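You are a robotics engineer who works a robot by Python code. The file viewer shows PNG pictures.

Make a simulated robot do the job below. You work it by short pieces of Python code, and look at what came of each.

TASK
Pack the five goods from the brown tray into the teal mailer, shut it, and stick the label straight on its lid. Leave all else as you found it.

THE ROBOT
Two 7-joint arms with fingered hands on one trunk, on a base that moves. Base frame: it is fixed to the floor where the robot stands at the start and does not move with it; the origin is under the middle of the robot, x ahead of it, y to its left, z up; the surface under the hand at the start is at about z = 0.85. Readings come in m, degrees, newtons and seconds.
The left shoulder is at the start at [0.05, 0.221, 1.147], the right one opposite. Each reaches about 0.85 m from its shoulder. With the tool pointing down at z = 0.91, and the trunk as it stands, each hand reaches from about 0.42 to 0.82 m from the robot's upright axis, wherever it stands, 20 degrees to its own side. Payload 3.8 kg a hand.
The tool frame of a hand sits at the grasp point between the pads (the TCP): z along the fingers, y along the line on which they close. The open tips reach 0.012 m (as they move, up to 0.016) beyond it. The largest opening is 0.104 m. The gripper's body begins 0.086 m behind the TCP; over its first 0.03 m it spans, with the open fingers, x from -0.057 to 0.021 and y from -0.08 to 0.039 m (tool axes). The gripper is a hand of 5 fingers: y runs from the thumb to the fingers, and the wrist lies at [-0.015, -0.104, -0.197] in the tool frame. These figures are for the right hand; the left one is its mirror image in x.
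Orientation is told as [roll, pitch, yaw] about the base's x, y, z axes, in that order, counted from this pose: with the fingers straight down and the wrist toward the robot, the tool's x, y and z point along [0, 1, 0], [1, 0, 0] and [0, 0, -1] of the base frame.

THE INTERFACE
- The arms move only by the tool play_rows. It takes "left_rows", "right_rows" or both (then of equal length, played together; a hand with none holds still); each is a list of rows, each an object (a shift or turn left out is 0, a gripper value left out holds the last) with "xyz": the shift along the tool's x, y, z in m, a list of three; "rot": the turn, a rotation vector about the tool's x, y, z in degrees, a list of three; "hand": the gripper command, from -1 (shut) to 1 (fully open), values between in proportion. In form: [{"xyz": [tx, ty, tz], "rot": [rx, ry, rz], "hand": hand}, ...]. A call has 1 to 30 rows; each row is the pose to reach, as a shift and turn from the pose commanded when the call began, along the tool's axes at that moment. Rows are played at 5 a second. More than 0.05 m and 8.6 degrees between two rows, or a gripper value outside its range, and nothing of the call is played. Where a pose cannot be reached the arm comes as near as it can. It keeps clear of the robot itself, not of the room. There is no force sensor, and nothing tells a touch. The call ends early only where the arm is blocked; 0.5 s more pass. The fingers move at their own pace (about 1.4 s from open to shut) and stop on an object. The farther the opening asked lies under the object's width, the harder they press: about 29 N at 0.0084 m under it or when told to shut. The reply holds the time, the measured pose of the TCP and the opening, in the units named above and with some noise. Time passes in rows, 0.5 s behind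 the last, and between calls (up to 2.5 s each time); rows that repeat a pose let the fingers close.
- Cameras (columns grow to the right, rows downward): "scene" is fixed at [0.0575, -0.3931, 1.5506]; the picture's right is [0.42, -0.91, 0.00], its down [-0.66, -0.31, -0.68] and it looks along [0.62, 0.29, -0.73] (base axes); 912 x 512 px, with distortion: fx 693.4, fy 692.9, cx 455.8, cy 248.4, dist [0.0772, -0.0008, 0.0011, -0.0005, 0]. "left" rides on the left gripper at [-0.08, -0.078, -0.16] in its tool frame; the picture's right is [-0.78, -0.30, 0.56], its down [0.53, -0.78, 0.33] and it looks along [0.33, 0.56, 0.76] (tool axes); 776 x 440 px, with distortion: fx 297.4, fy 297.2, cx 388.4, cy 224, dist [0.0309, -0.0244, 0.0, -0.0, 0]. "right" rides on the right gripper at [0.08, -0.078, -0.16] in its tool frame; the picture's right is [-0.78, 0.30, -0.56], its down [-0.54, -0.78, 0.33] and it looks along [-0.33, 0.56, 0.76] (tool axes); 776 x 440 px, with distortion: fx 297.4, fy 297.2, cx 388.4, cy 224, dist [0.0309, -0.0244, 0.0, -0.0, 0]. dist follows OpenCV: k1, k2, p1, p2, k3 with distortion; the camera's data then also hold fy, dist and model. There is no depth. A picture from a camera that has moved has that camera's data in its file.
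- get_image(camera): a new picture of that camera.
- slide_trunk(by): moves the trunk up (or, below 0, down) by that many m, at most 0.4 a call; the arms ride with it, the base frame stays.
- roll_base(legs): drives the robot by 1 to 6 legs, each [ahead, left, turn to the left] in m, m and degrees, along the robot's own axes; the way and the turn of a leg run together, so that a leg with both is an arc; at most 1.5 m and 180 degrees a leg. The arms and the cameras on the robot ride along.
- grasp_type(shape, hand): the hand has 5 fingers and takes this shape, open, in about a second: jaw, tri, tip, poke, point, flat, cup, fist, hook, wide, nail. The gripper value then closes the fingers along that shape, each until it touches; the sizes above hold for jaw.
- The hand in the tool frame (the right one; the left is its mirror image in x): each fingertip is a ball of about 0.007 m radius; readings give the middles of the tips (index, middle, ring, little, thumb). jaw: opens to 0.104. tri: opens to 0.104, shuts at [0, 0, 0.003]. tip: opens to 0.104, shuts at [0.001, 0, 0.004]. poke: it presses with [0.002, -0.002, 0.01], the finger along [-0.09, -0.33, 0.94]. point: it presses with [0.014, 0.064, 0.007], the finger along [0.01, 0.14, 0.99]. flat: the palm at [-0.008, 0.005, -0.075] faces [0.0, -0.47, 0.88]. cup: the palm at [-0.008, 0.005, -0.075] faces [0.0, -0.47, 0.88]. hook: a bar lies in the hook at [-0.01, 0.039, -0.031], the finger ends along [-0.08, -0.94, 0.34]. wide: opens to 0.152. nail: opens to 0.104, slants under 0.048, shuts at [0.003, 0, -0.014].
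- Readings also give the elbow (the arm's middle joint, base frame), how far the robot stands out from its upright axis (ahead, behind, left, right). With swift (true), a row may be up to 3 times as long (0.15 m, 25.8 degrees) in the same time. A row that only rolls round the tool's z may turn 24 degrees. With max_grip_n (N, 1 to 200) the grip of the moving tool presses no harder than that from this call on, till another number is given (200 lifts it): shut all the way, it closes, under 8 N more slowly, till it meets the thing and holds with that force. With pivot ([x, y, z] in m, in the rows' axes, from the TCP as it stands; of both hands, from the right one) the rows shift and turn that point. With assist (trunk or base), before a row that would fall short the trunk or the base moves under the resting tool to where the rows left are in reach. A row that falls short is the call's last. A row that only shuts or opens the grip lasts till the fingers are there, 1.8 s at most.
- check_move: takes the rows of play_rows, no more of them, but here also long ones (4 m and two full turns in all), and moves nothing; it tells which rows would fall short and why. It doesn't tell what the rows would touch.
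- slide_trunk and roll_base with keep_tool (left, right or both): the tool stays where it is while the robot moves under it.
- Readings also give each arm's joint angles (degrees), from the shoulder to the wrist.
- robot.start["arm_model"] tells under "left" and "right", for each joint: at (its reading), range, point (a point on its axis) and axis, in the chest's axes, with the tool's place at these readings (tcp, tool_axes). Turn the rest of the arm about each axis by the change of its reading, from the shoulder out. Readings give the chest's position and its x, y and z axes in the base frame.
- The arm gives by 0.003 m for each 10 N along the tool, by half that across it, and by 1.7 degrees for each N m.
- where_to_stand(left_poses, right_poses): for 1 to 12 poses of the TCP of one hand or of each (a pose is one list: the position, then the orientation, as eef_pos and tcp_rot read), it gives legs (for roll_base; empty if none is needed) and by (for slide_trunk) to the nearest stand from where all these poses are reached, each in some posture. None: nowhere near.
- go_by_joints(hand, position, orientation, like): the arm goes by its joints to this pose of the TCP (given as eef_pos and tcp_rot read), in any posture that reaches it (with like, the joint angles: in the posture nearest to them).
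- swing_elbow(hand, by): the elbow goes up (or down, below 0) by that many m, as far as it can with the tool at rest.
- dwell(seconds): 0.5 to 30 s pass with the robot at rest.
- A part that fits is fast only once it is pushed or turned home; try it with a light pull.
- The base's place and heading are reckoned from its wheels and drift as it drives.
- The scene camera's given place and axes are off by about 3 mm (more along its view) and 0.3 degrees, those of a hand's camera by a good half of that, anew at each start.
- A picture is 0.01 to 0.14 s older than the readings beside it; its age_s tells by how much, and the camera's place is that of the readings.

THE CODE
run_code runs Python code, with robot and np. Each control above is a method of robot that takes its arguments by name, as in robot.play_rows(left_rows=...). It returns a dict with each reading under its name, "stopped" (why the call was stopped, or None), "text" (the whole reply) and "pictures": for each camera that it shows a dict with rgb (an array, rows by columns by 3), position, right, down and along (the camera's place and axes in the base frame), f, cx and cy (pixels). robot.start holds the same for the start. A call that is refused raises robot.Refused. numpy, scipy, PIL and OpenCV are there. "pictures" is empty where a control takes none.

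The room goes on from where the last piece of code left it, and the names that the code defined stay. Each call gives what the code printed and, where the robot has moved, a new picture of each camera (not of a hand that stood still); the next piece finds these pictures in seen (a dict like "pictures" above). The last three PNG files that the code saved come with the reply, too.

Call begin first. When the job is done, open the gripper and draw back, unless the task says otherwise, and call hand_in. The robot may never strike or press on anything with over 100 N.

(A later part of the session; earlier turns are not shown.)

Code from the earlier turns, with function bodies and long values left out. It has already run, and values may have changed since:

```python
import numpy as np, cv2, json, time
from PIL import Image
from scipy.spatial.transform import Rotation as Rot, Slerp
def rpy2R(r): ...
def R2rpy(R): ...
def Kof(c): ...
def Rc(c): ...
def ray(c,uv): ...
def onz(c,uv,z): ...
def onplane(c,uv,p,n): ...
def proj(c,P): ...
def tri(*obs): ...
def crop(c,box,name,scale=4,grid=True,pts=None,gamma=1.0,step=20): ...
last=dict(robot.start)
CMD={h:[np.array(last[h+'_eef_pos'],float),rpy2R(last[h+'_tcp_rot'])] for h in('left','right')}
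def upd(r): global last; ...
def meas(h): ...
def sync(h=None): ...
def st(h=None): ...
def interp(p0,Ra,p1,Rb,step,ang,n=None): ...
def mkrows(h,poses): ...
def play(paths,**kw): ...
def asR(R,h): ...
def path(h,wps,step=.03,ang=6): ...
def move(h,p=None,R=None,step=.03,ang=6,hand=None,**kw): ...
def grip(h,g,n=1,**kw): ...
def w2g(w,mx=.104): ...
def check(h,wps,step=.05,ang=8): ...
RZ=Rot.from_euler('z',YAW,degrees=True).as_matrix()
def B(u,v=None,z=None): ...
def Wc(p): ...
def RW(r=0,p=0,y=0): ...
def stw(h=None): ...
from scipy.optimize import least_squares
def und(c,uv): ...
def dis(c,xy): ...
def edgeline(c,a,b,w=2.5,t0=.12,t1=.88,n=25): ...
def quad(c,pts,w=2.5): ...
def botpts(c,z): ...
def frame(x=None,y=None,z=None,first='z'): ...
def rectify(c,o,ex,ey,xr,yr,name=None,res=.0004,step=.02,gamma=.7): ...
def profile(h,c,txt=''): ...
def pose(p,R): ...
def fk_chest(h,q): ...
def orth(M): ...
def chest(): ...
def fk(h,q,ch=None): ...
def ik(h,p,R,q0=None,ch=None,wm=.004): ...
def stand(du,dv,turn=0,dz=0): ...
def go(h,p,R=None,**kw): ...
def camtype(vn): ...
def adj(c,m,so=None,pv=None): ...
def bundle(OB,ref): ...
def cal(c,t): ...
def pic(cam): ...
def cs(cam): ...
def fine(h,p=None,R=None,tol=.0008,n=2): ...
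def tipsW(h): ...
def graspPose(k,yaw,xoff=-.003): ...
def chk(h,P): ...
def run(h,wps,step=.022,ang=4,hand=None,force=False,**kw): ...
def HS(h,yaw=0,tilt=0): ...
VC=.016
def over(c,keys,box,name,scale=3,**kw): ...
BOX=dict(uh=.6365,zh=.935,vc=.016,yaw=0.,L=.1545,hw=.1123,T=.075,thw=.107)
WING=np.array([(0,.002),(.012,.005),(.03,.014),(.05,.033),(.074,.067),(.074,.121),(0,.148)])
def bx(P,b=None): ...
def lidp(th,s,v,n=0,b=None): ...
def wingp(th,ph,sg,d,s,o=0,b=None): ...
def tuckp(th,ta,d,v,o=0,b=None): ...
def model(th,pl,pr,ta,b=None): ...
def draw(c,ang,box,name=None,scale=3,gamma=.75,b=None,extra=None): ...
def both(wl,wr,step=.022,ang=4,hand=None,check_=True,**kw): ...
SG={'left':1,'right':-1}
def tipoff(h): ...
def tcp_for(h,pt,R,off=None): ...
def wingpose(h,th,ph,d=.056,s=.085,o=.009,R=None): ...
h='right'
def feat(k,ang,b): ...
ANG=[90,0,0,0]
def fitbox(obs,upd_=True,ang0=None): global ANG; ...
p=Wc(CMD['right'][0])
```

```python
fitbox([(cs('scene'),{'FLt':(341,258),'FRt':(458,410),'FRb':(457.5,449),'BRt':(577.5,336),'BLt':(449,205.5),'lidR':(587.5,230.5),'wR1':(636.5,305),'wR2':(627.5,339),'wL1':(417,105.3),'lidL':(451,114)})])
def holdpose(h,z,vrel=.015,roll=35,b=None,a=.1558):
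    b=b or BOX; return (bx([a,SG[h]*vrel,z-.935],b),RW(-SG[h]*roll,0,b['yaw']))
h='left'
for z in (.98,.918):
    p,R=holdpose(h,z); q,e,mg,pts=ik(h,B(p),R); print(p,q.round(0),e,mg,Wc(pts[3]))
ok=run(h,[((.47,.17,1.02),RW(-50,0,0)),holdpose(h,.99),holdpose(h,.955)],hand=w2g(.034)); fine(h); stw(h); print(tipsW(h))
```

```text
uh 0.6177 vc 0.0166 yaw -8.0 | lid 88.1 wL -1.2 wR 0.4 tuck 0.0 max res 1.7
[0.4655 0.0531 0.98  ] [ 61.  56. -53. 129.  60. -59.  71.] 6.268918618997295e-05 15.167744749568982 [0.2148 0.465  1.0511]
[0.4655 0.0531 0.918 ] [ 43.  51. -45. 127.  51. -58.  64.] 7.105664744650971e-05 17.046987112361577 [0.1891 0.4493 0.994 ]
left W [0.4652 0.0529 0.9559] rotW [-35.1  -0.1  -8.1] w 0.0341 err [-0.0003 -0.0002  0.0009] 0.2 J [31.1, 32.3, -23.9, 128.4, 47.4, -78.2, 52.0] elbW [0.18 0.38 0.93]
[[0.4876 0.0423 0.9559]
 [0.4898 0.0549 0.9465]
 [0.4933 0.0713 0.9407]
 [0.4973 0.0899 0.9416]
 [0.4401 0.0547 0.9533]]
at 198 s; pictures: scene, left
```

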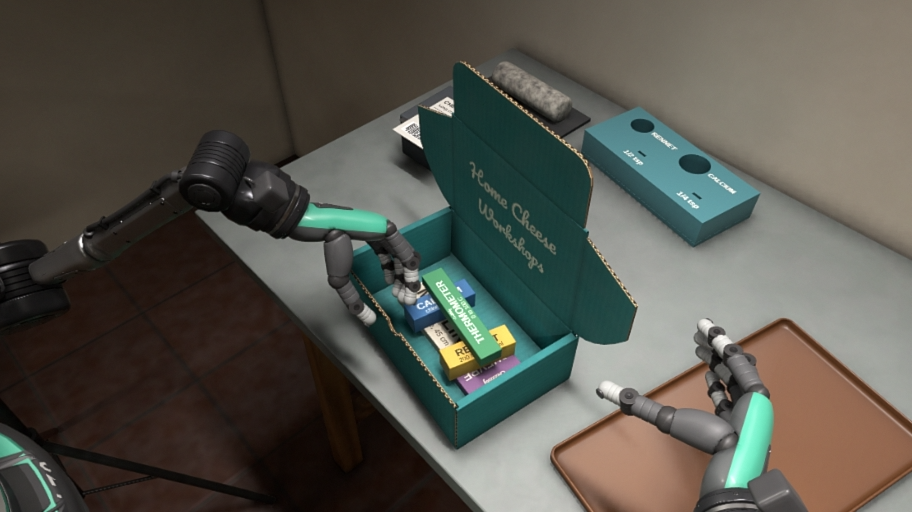

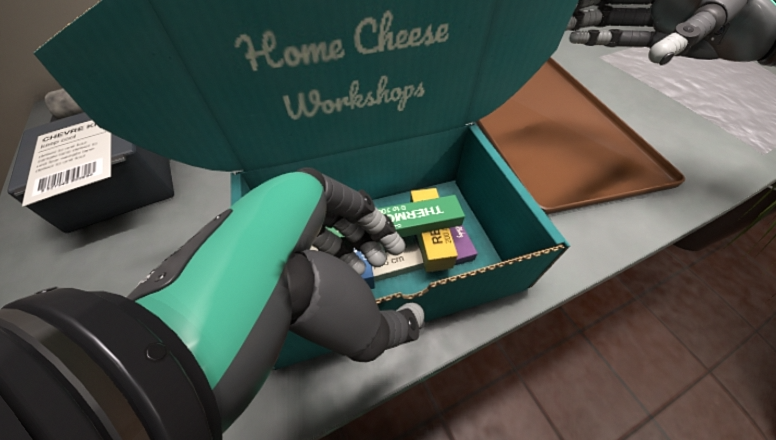

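```python
p,R=holdpose(h,.918); go(h,p,R,step=.008); grip(h,-1,max_grip_n=20); stw(h); print(tipsW(h))
b0=dict(BOX); b0.update(uh=.6365,vc=.016,yaw=0.)
p,R=holdpose(h,.918,b=b0); go(h,p,R,step=.004,ang=1); stw(h)
draw(pic('scene'),(90,0,0,0),(330,40,760,460),'a.png',2.5,b=b0)
```

```text
left W [0.4641 0.0533 0.9179] rotW [-35.1  -0.2  -8.3] w 0.0003 err [-0.0013  0.0001 -0.0001] 0.4 J [25.9, 33.2, -25.0, 127.2, 45.0, -72.5, 49.4] elbW [0.16 0.38 0.91]
[[0.4682 0.0465 0.9186]
 [0.4711 0.0605 0.9091]
 [0.4712 0.0748 0.9029]
 [0.4734 0.0945 0.9031]
 [0.4572 0.0532 0.9163]]
left W [0.4792 0.0329 0.9193] rotW [-35.2  -0.3  -0.1] w 0.0 err [-0.0015  0.0019  0.0013] 0.4 J [28.0, 27.7, -29.5, 126.7, 32.5, -75.5, 59.1] elbW [0.17 0.36 0.9 ]
at 207 s; pictures: scene, left, a.png
```

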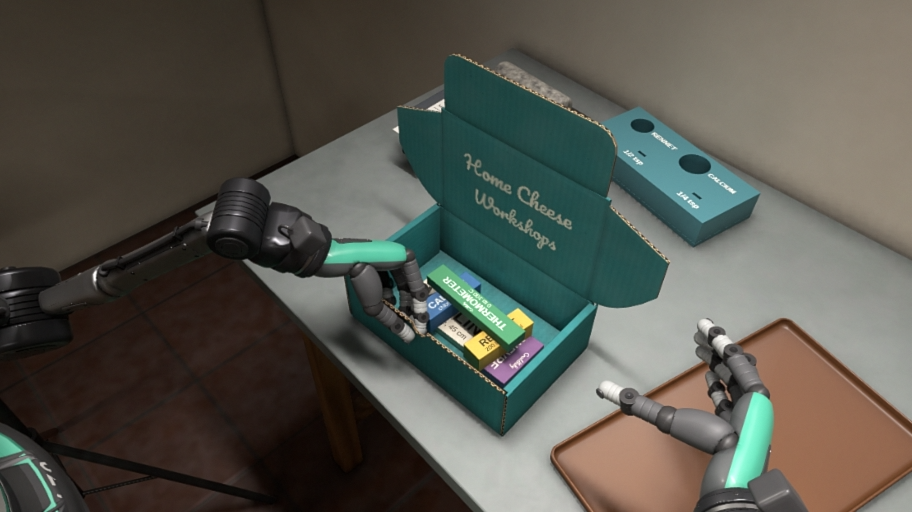

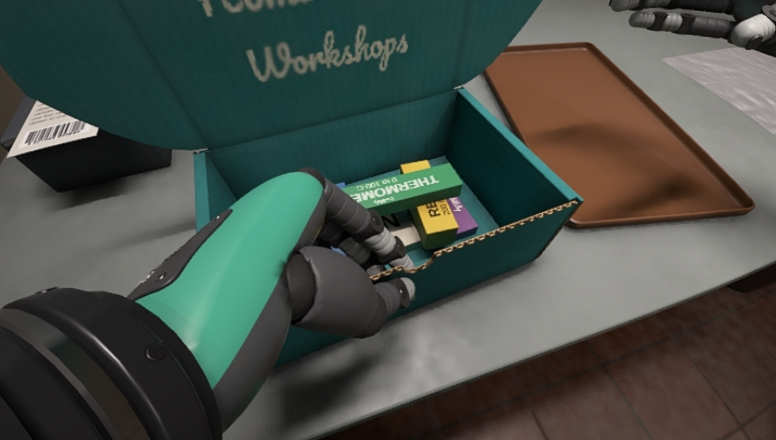

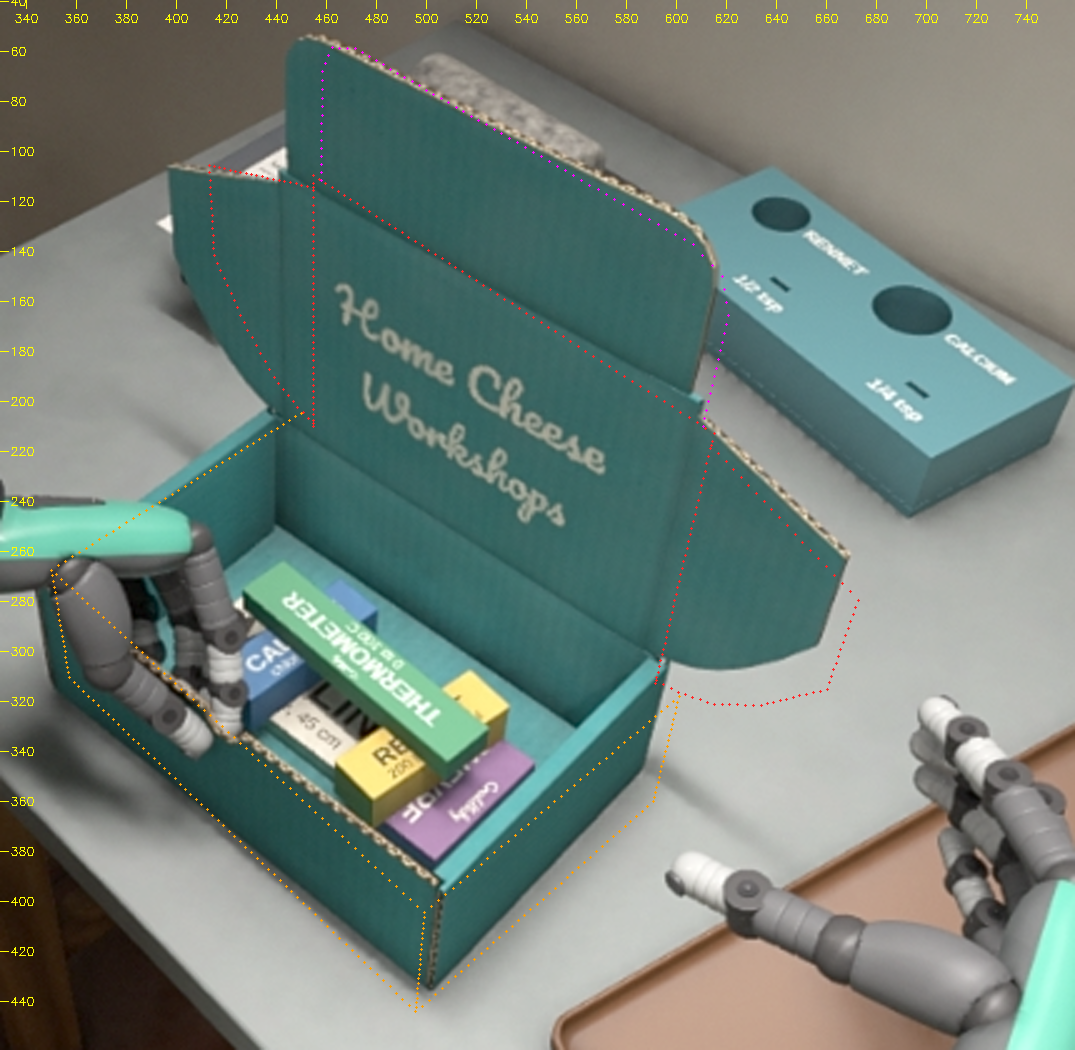

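```python
p=Wc(CMD['left'][0]); go('left',p,(-35,0,-3),ang=1); go('left',p+[0,0,-.004],step=.002); stw('left')
draw(pic('scene'),(90,0,0,0),(330,40,760,460),'a.png',3,b=b0)
```

```text
left W [0.4795 0.0314 0.9175] rotW [-35.   -0.2  -2.8] w 0.0 err [-0.0012  0.0004  0.0035] 0.3 J [28.4, 28.2, -29.2, 125.4, 35.7, -74.3, 56.0] elbW [0.18 0.36 0.91]
at 211 s; pictures: scene, a.png
```

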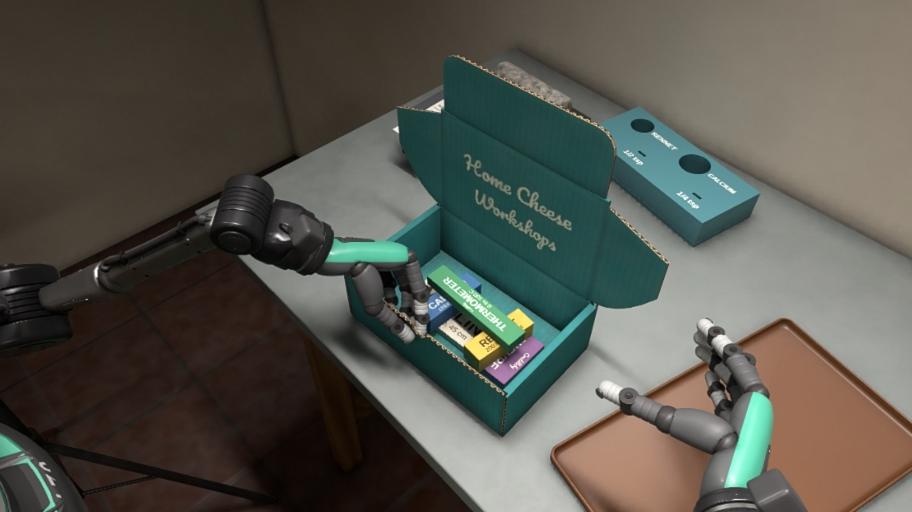

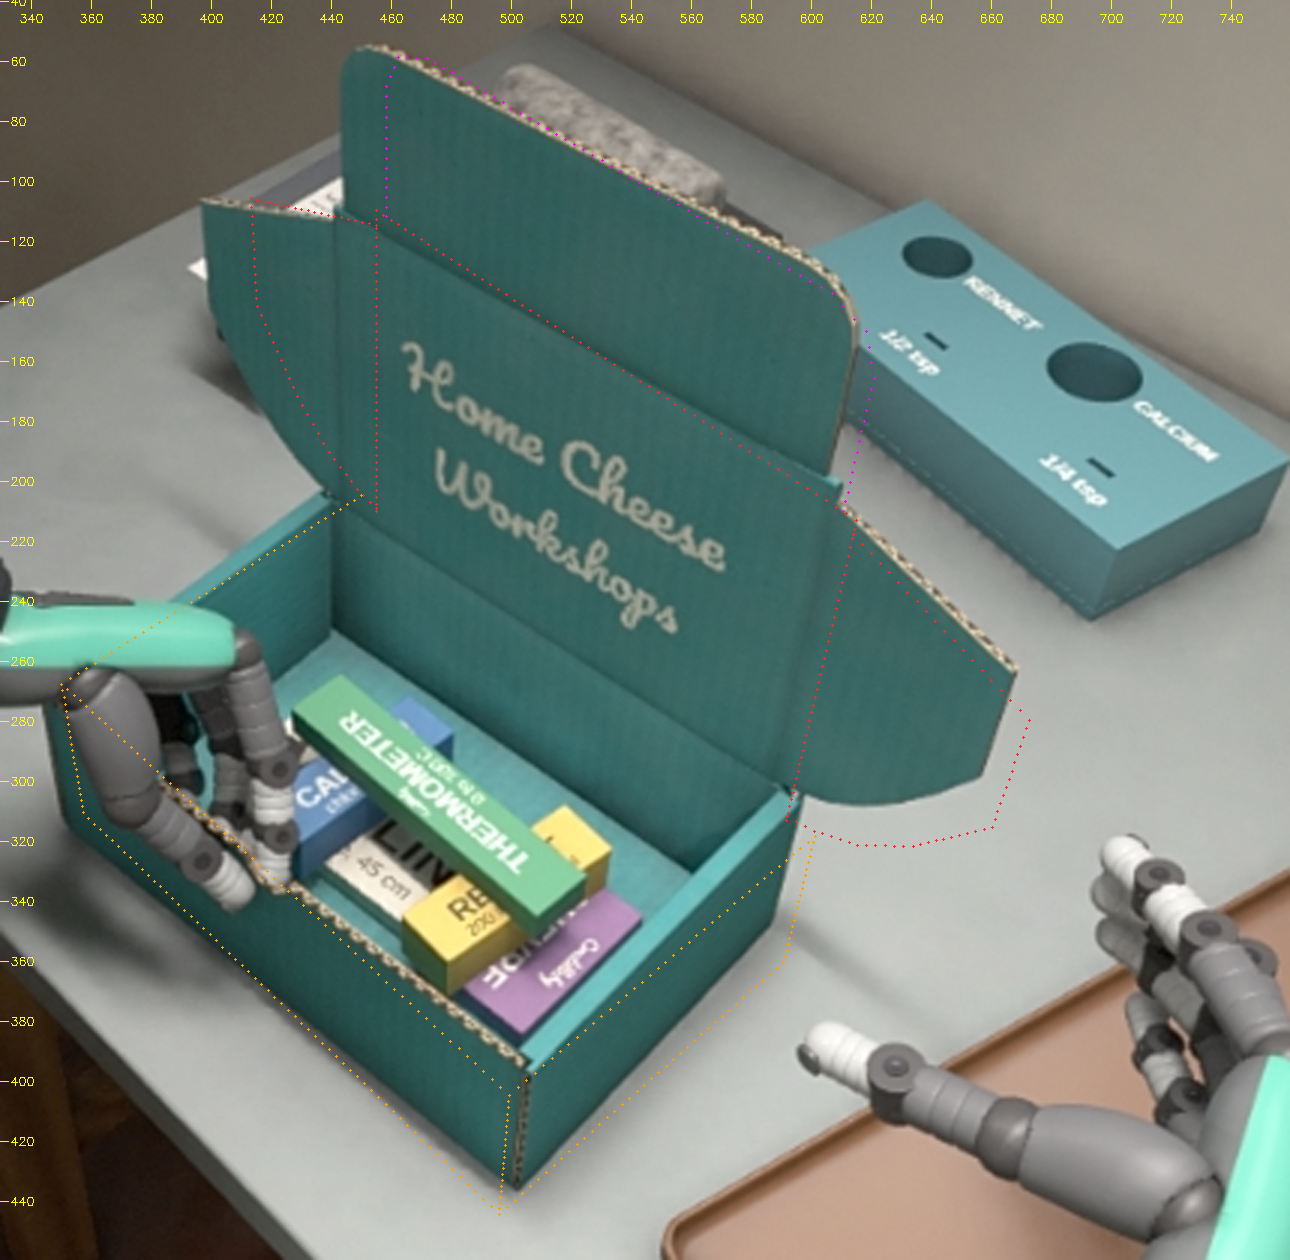

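```python
fitbox([(cs('scene'),{'FRt':(506,396.5),'FRb':(501.5,436.5),'BRt':(596.5,305),'BRb':(588,344.5),'BLt':(437.5,203.5),'FLb':(350.5,312),'lidR':(610.5,200),'wR1':(668.5,263.5),'wR2':(657,298),'wL1':(396.5,106),'lidL':(441,108.5)})])
h='right'; S_=.072
run(h,[wingpose(h,89,0,d=.11,o=-.02,s=S_),wingpose(h,89,0,d=.105,o=.022,s=S_),wingpose(h,89,0,d=.056,o=.022,s=S_)],step=.015)
run(h,[wingpose(h,89,p,s=S_) for p in range(0,36,5)],step=.006); stw()
draw(pic('scene'),(89,0,35,0),(330,40,760,460),'a.png',3)
```

```text
uh 0.6377 vc 0.0304 yaw 4.7 | lid 89.3 wL -0.5 wR 0.5 tuck 0.0 max res 2.5
left W [0.479  0.0315 0.9173] rotW [-35.   -0.1  -2.8] w 0.0 err [-0.0017  0.0005  0.0033] 0.2 J [28.4, 28.3, -29.2, 125.5, 35.7, -74.4, 56.1] elbW [0.18 0.36 0.91]
right W [ 0.569  -0.1282  1.0097] rotW [ 79.8   0.  -10.3] w 0.096 err [ 0.002  -0.0014  0.0005] 0.4 J [17.7, 15.6, 8.0, 111.9, 69.7, -58.0, 41.0] elbW [ 0.14 -0.29  0.88]
at 218 s; pictures: scene, right, a.png
```

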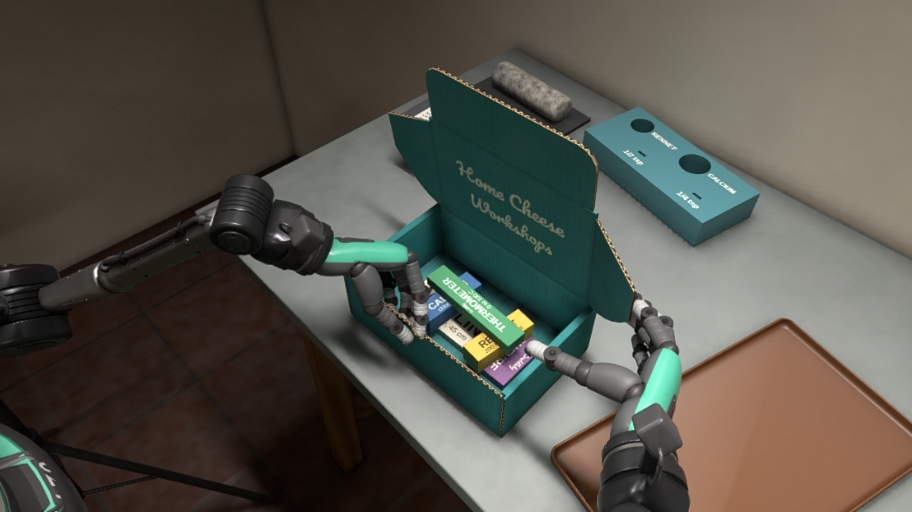

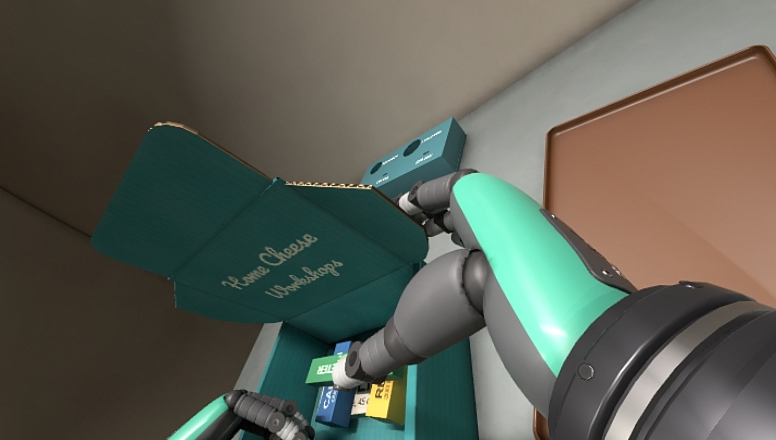

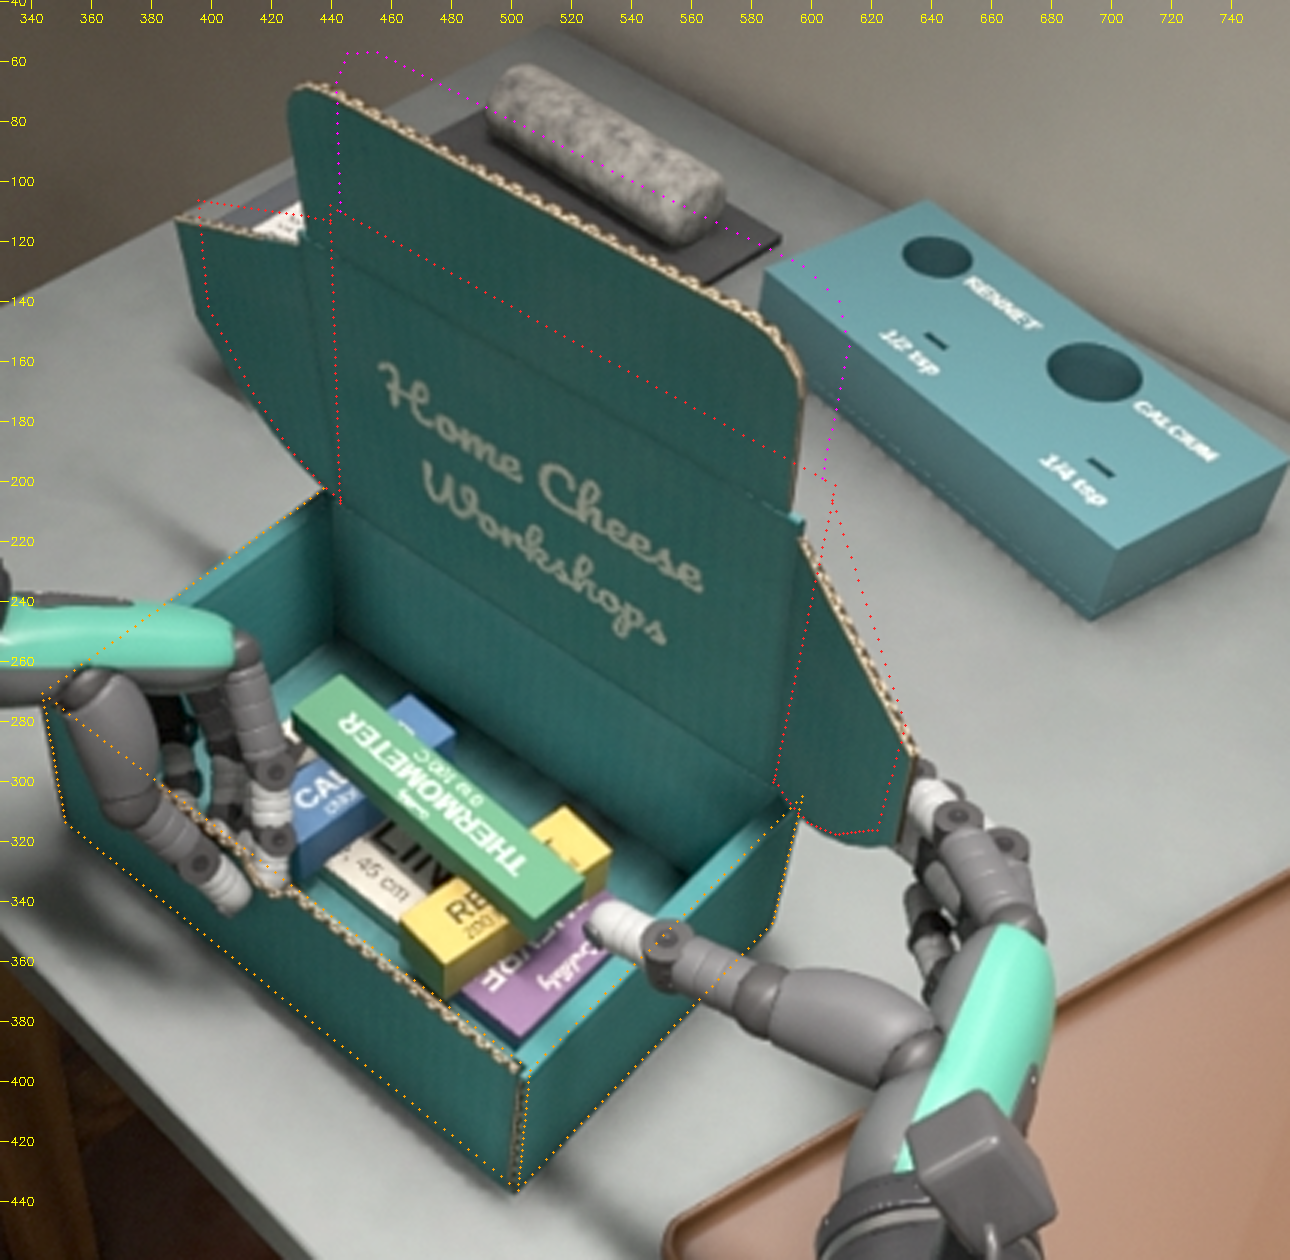

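```python
fitbox([(cs('scene'),{'FRt':(504.5,398),'FRb':(501.5,436.5),'BRt':(596.5,309),'BLt':(438,203),'FLb':(350.5,312),'lidR':(598,213),'wR1':(634.5,291),'wR2':(627.5,320.5),'wL1':(388,112),'lidL':(429,117)})])
run(h,[wingpose(h,83,p,d=.054,s=S_) for p in range(35,101,5)],step=.006); stw()
draw(pic('scene'),(83,0,100,0),(330,40,760,460),'a.png',3)
```

```text
uh 0.6364 vc 0.0293 yaw 4.2 | lid 82.3 wL -0.4 wR 24.5 tuck 0.0 max res 2.4
left W [0.4788 0.0321 0.9173] rotW [-34.9  -0.1  -3. ] w 0.0 err [-0.0019  0.0011  0.0033] 0.1 J [28.5, 28.3, -29.2, 125.6, 35.8, -74.5, 56.0] elbW [0.18 0.36 0.91]
right W [ 0.5263 -0.0824  1.0028] rotW [ 79.8  -0.1 -10.3] w 0.0957 err [ 0.0008 -0.0022 -0.0001] 0.4 J [9.8, 13.1, 3.7, 122.5, 62.4, -54.7, 46.2] elbW [ 0.1  -0.28  0.86]
at 223 s; pictures: scene, right, a.png
```

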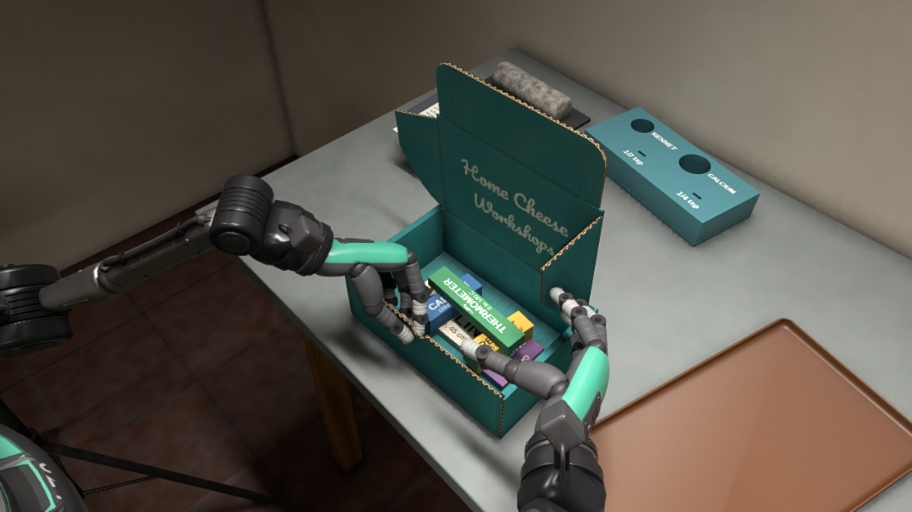

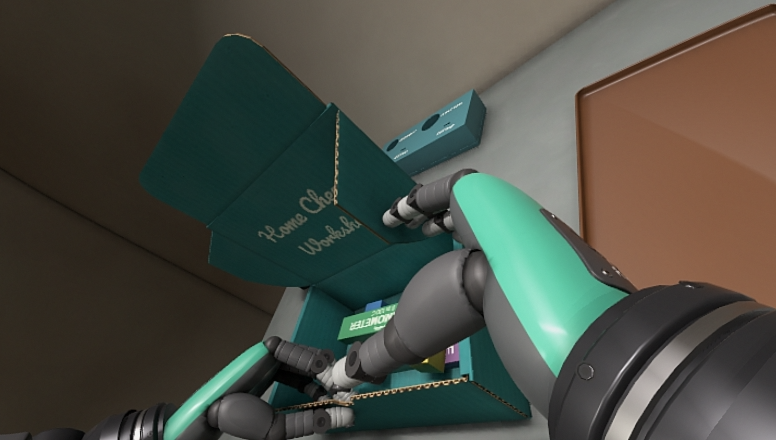

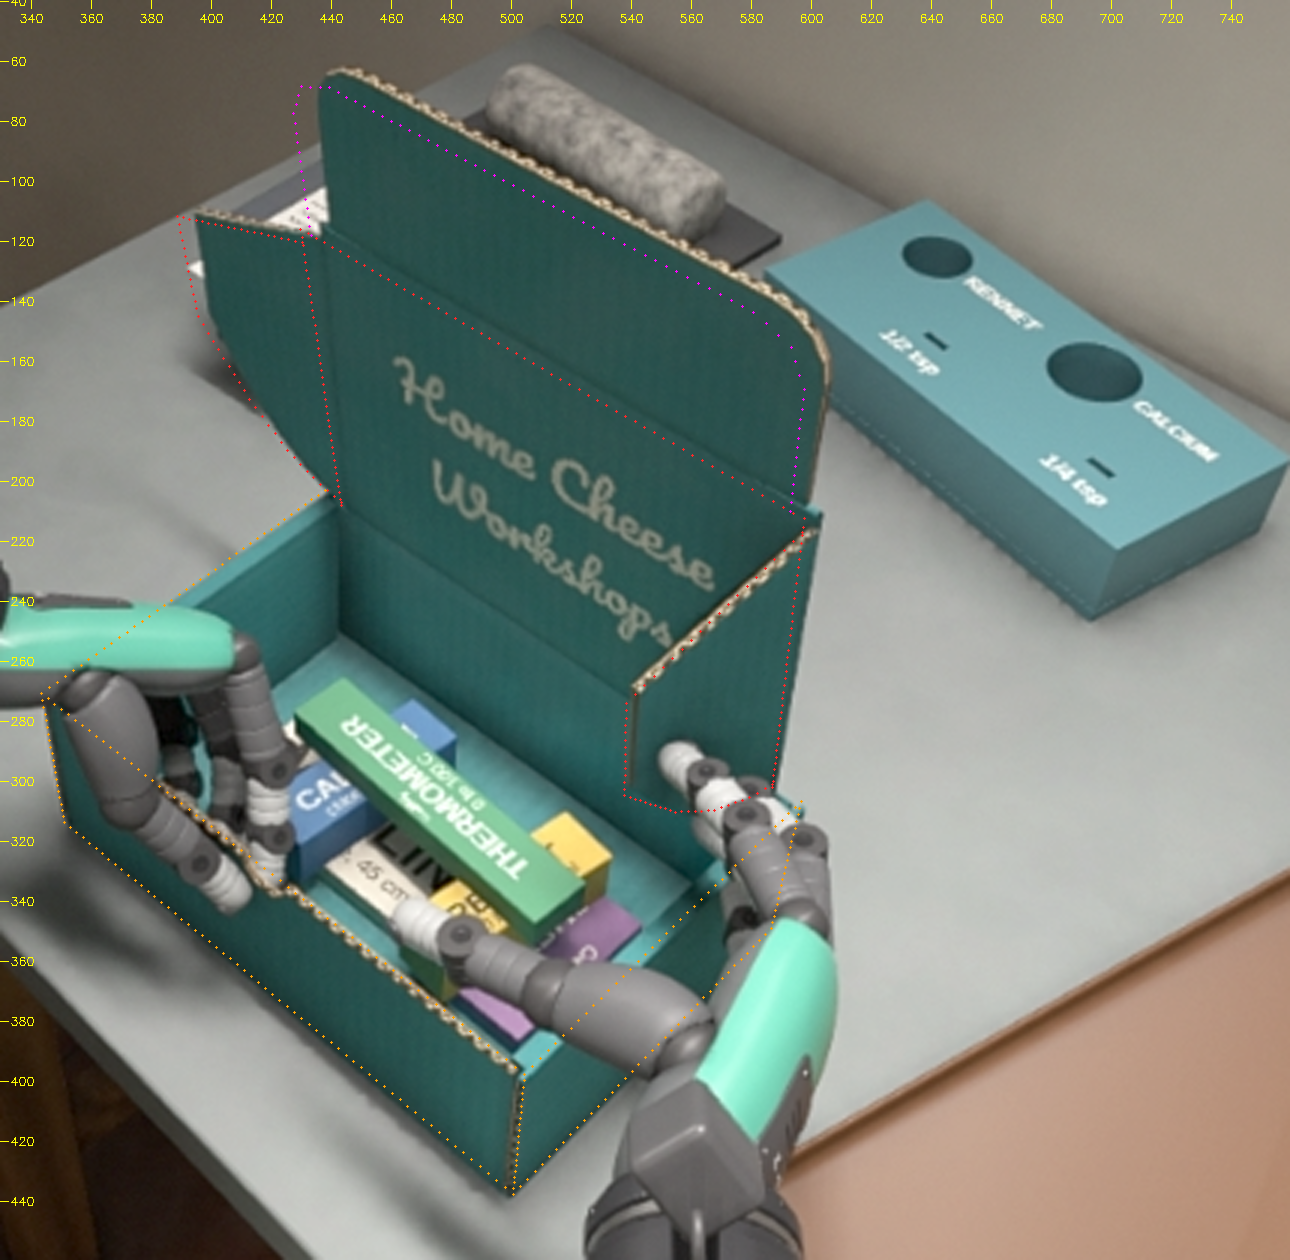

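```python
cr=cs('right'); draw(cr,None,(120,20,560,440),'b.png',3)
fitbox([(cs('scene'),{'FRt':(504,399),'FRb':(500.5,438),'BRt':(597,311),'BLt':(440.5,204),'FLb':(350.5,312),'lidR':(603.7,210.5),'wR1':(541,269.5),'wL1':(394.5,110),'lidL':(436.5,114)}),(cr,{'wR1':(335.5,205),'wR2':(388,243)})])
run(h,[wingpose(h,83,p,d=.056,s=S_) for p in range(95,59,-5)]+[wingpose(h,83,60,d=.10,o=.04,s=S_)],step=.008); upd(robot.dwell(seconds=1))
draw(pic('scene'),None,(330,40,760,460),'a.png',3); draw(pic('right'),None,(120,20,560,440),'c.png',3)
```

```text
uh 0.6361 vc 0.0263 yaw 3.5 | lid 85.3 wL -0.1 wR 101.3 tuck 0.0 max res 2.1
at 230 s; pictures: scene, right, b.png, a.png, c.png
```

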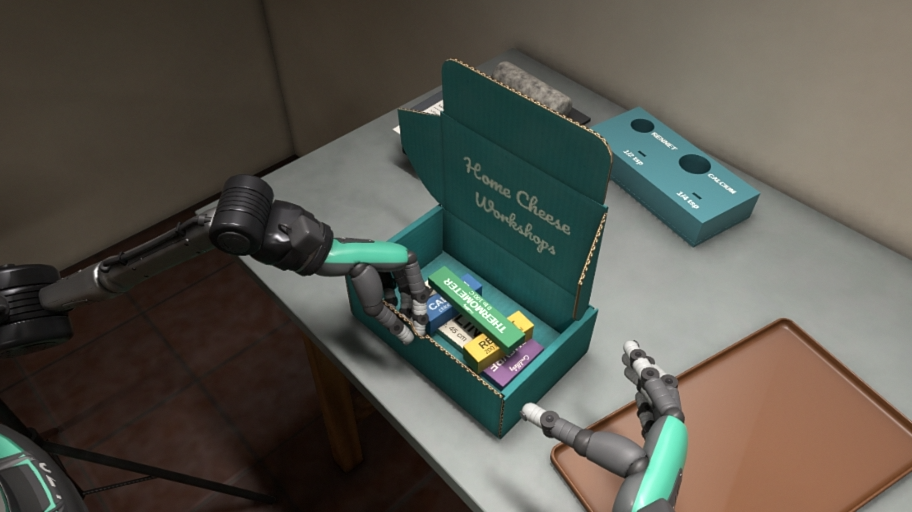

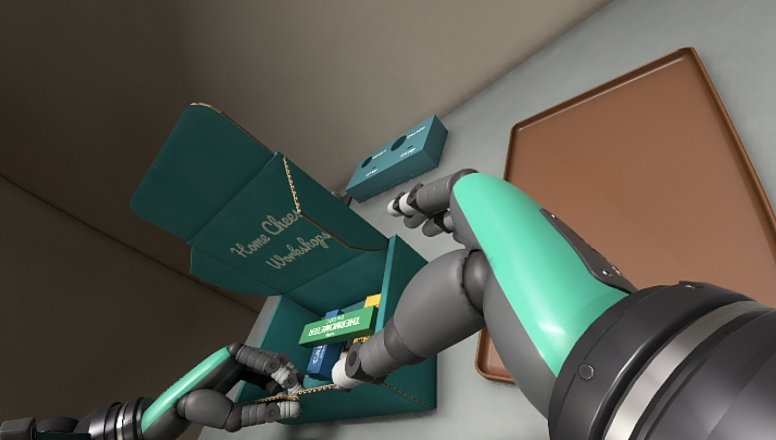

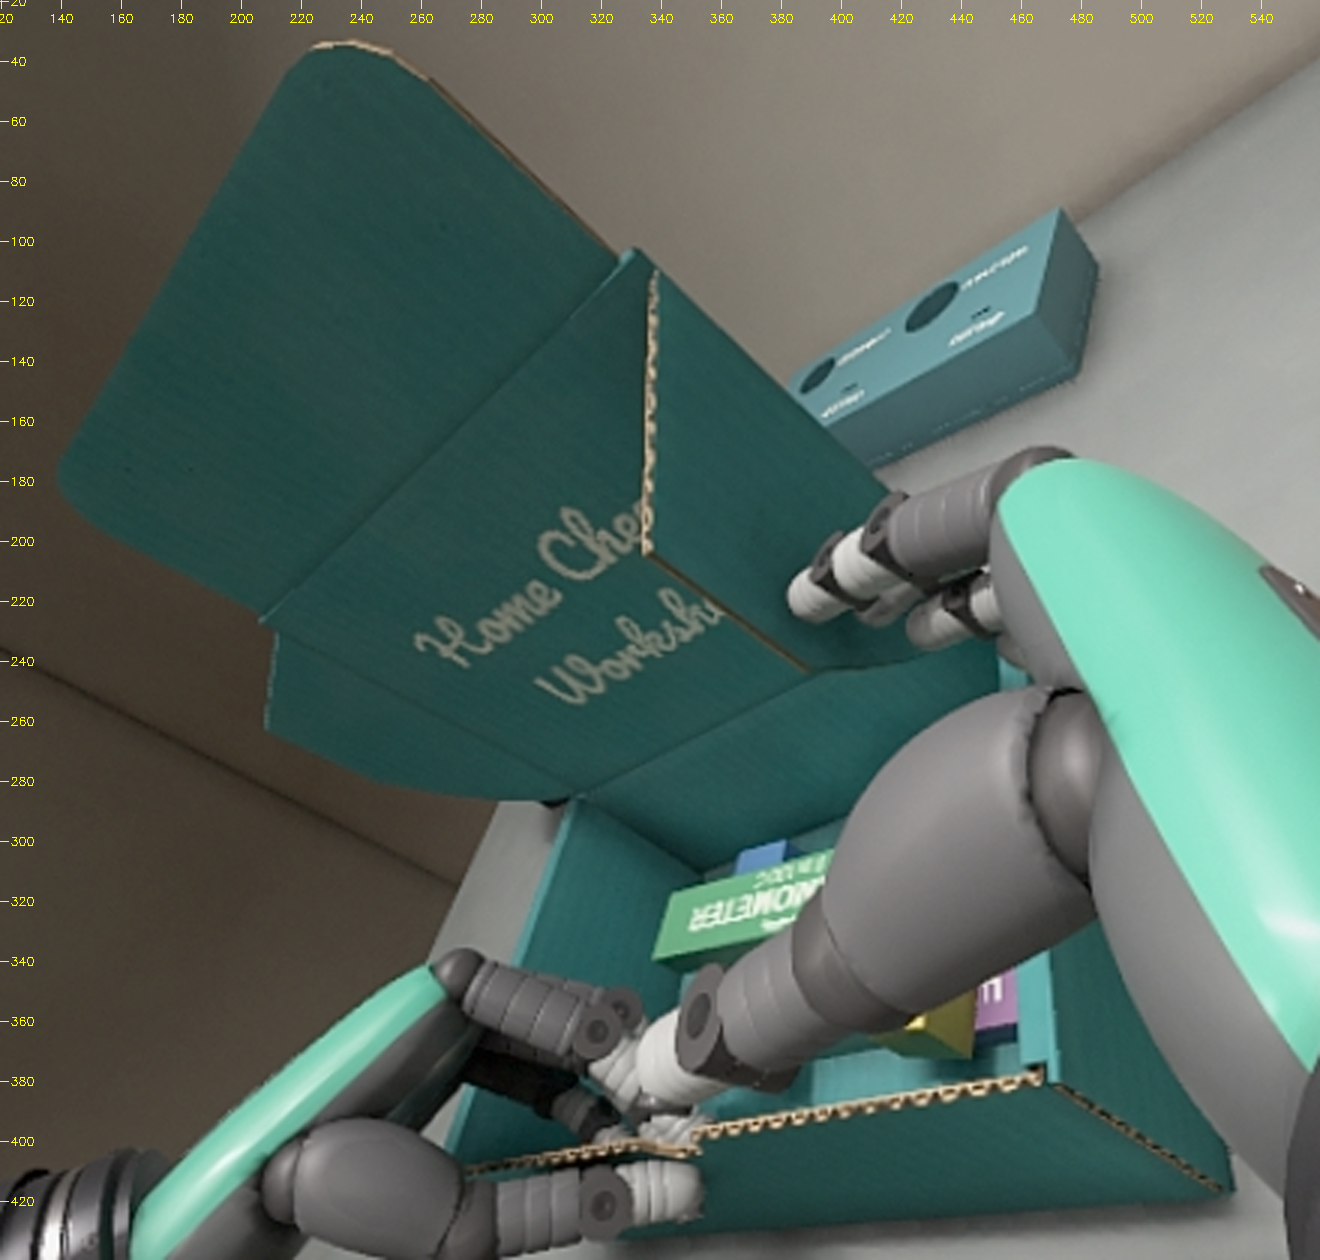

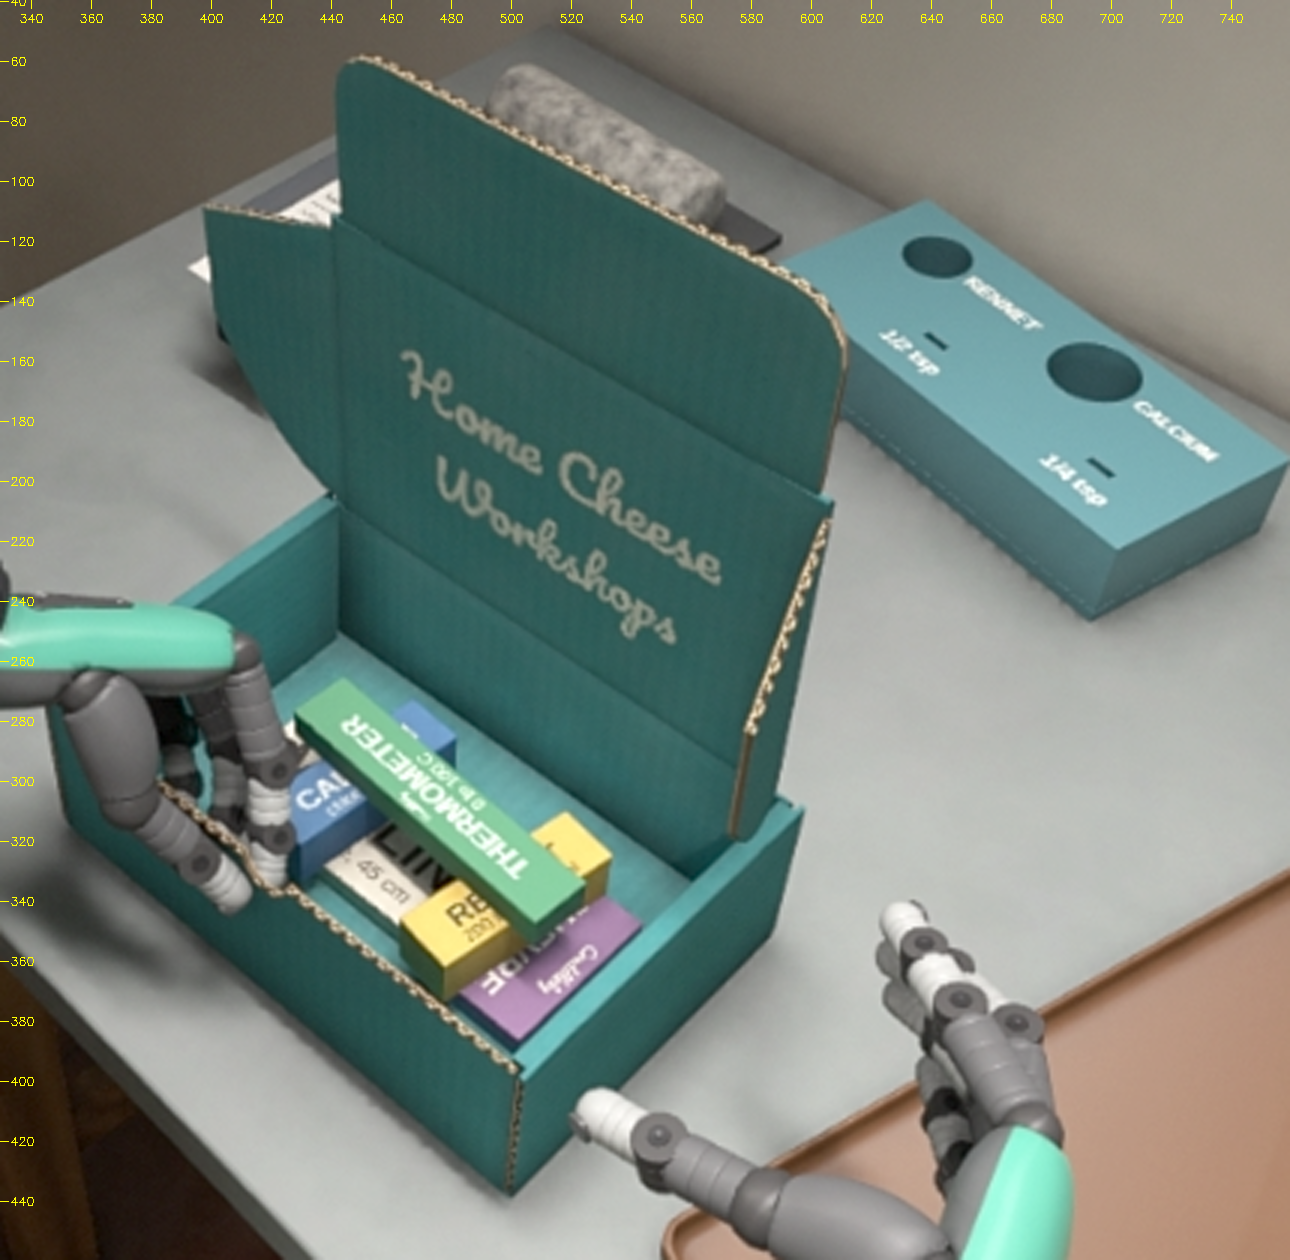

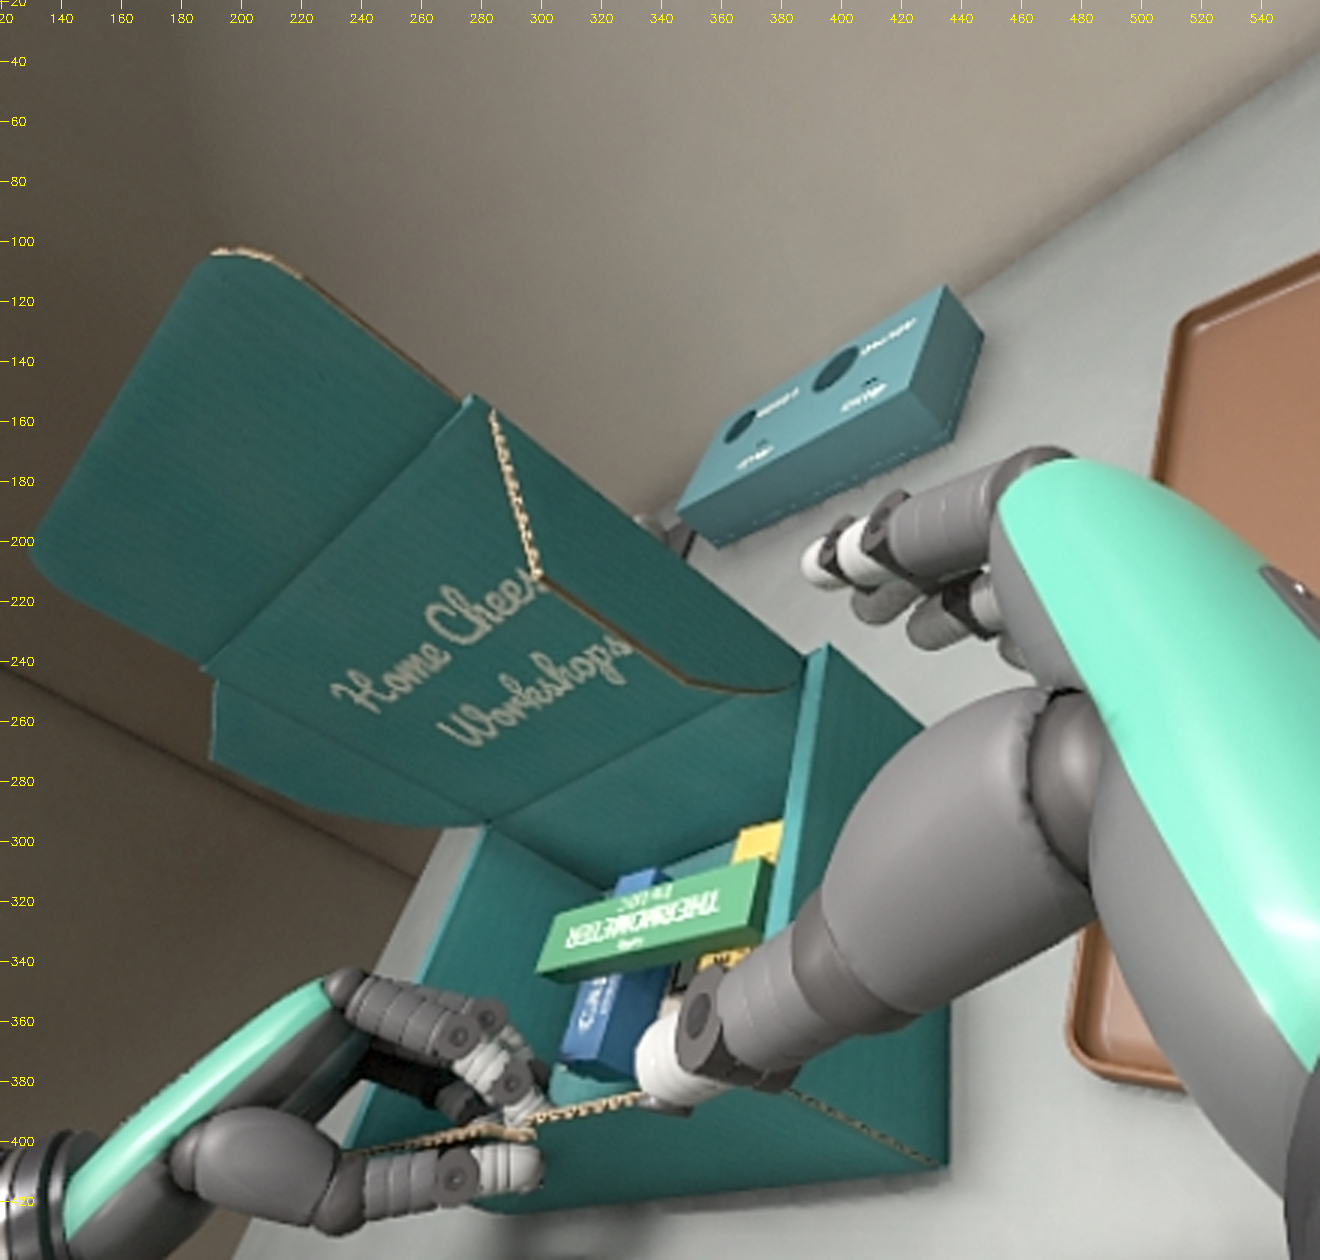

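```python
s1=cs('scene')
fitbox([(s1,{'FRt':(504,399),'FRb':(500,438.5),'BRt':(597.5,310),'BLt':(440.5,204),'FLb':(350.5,312),'lidR':(607.5,207),'wR1':(578.5,283.5),'wR2':(574,317),'wL1':(397.3,108.3),'lidL':(440,112)}),(cs('right'),{'wR1':(299.5,212.5),'wR2':(348,246.5),'lidR':(277,151),'BRt':(395.5,234),'FRb':(435,408.5)})])
upd(robot.dwell(seconds=10)); s2=pic('scene')
Image.fromarray(np.hstack([draw(s1,ANG,(520,180,640,340),scale=6),draw(s2,ANG,(520,180,640,340),scale=6)])).save('a.png')
```

```text
uh 0.6355 vc 0.0264 yaw 3.5 | lid 87.6 wL -0.5 wR 70.8 tuck 0.0 max res 2.2
at 240 s; pictures: scene, a.png
```

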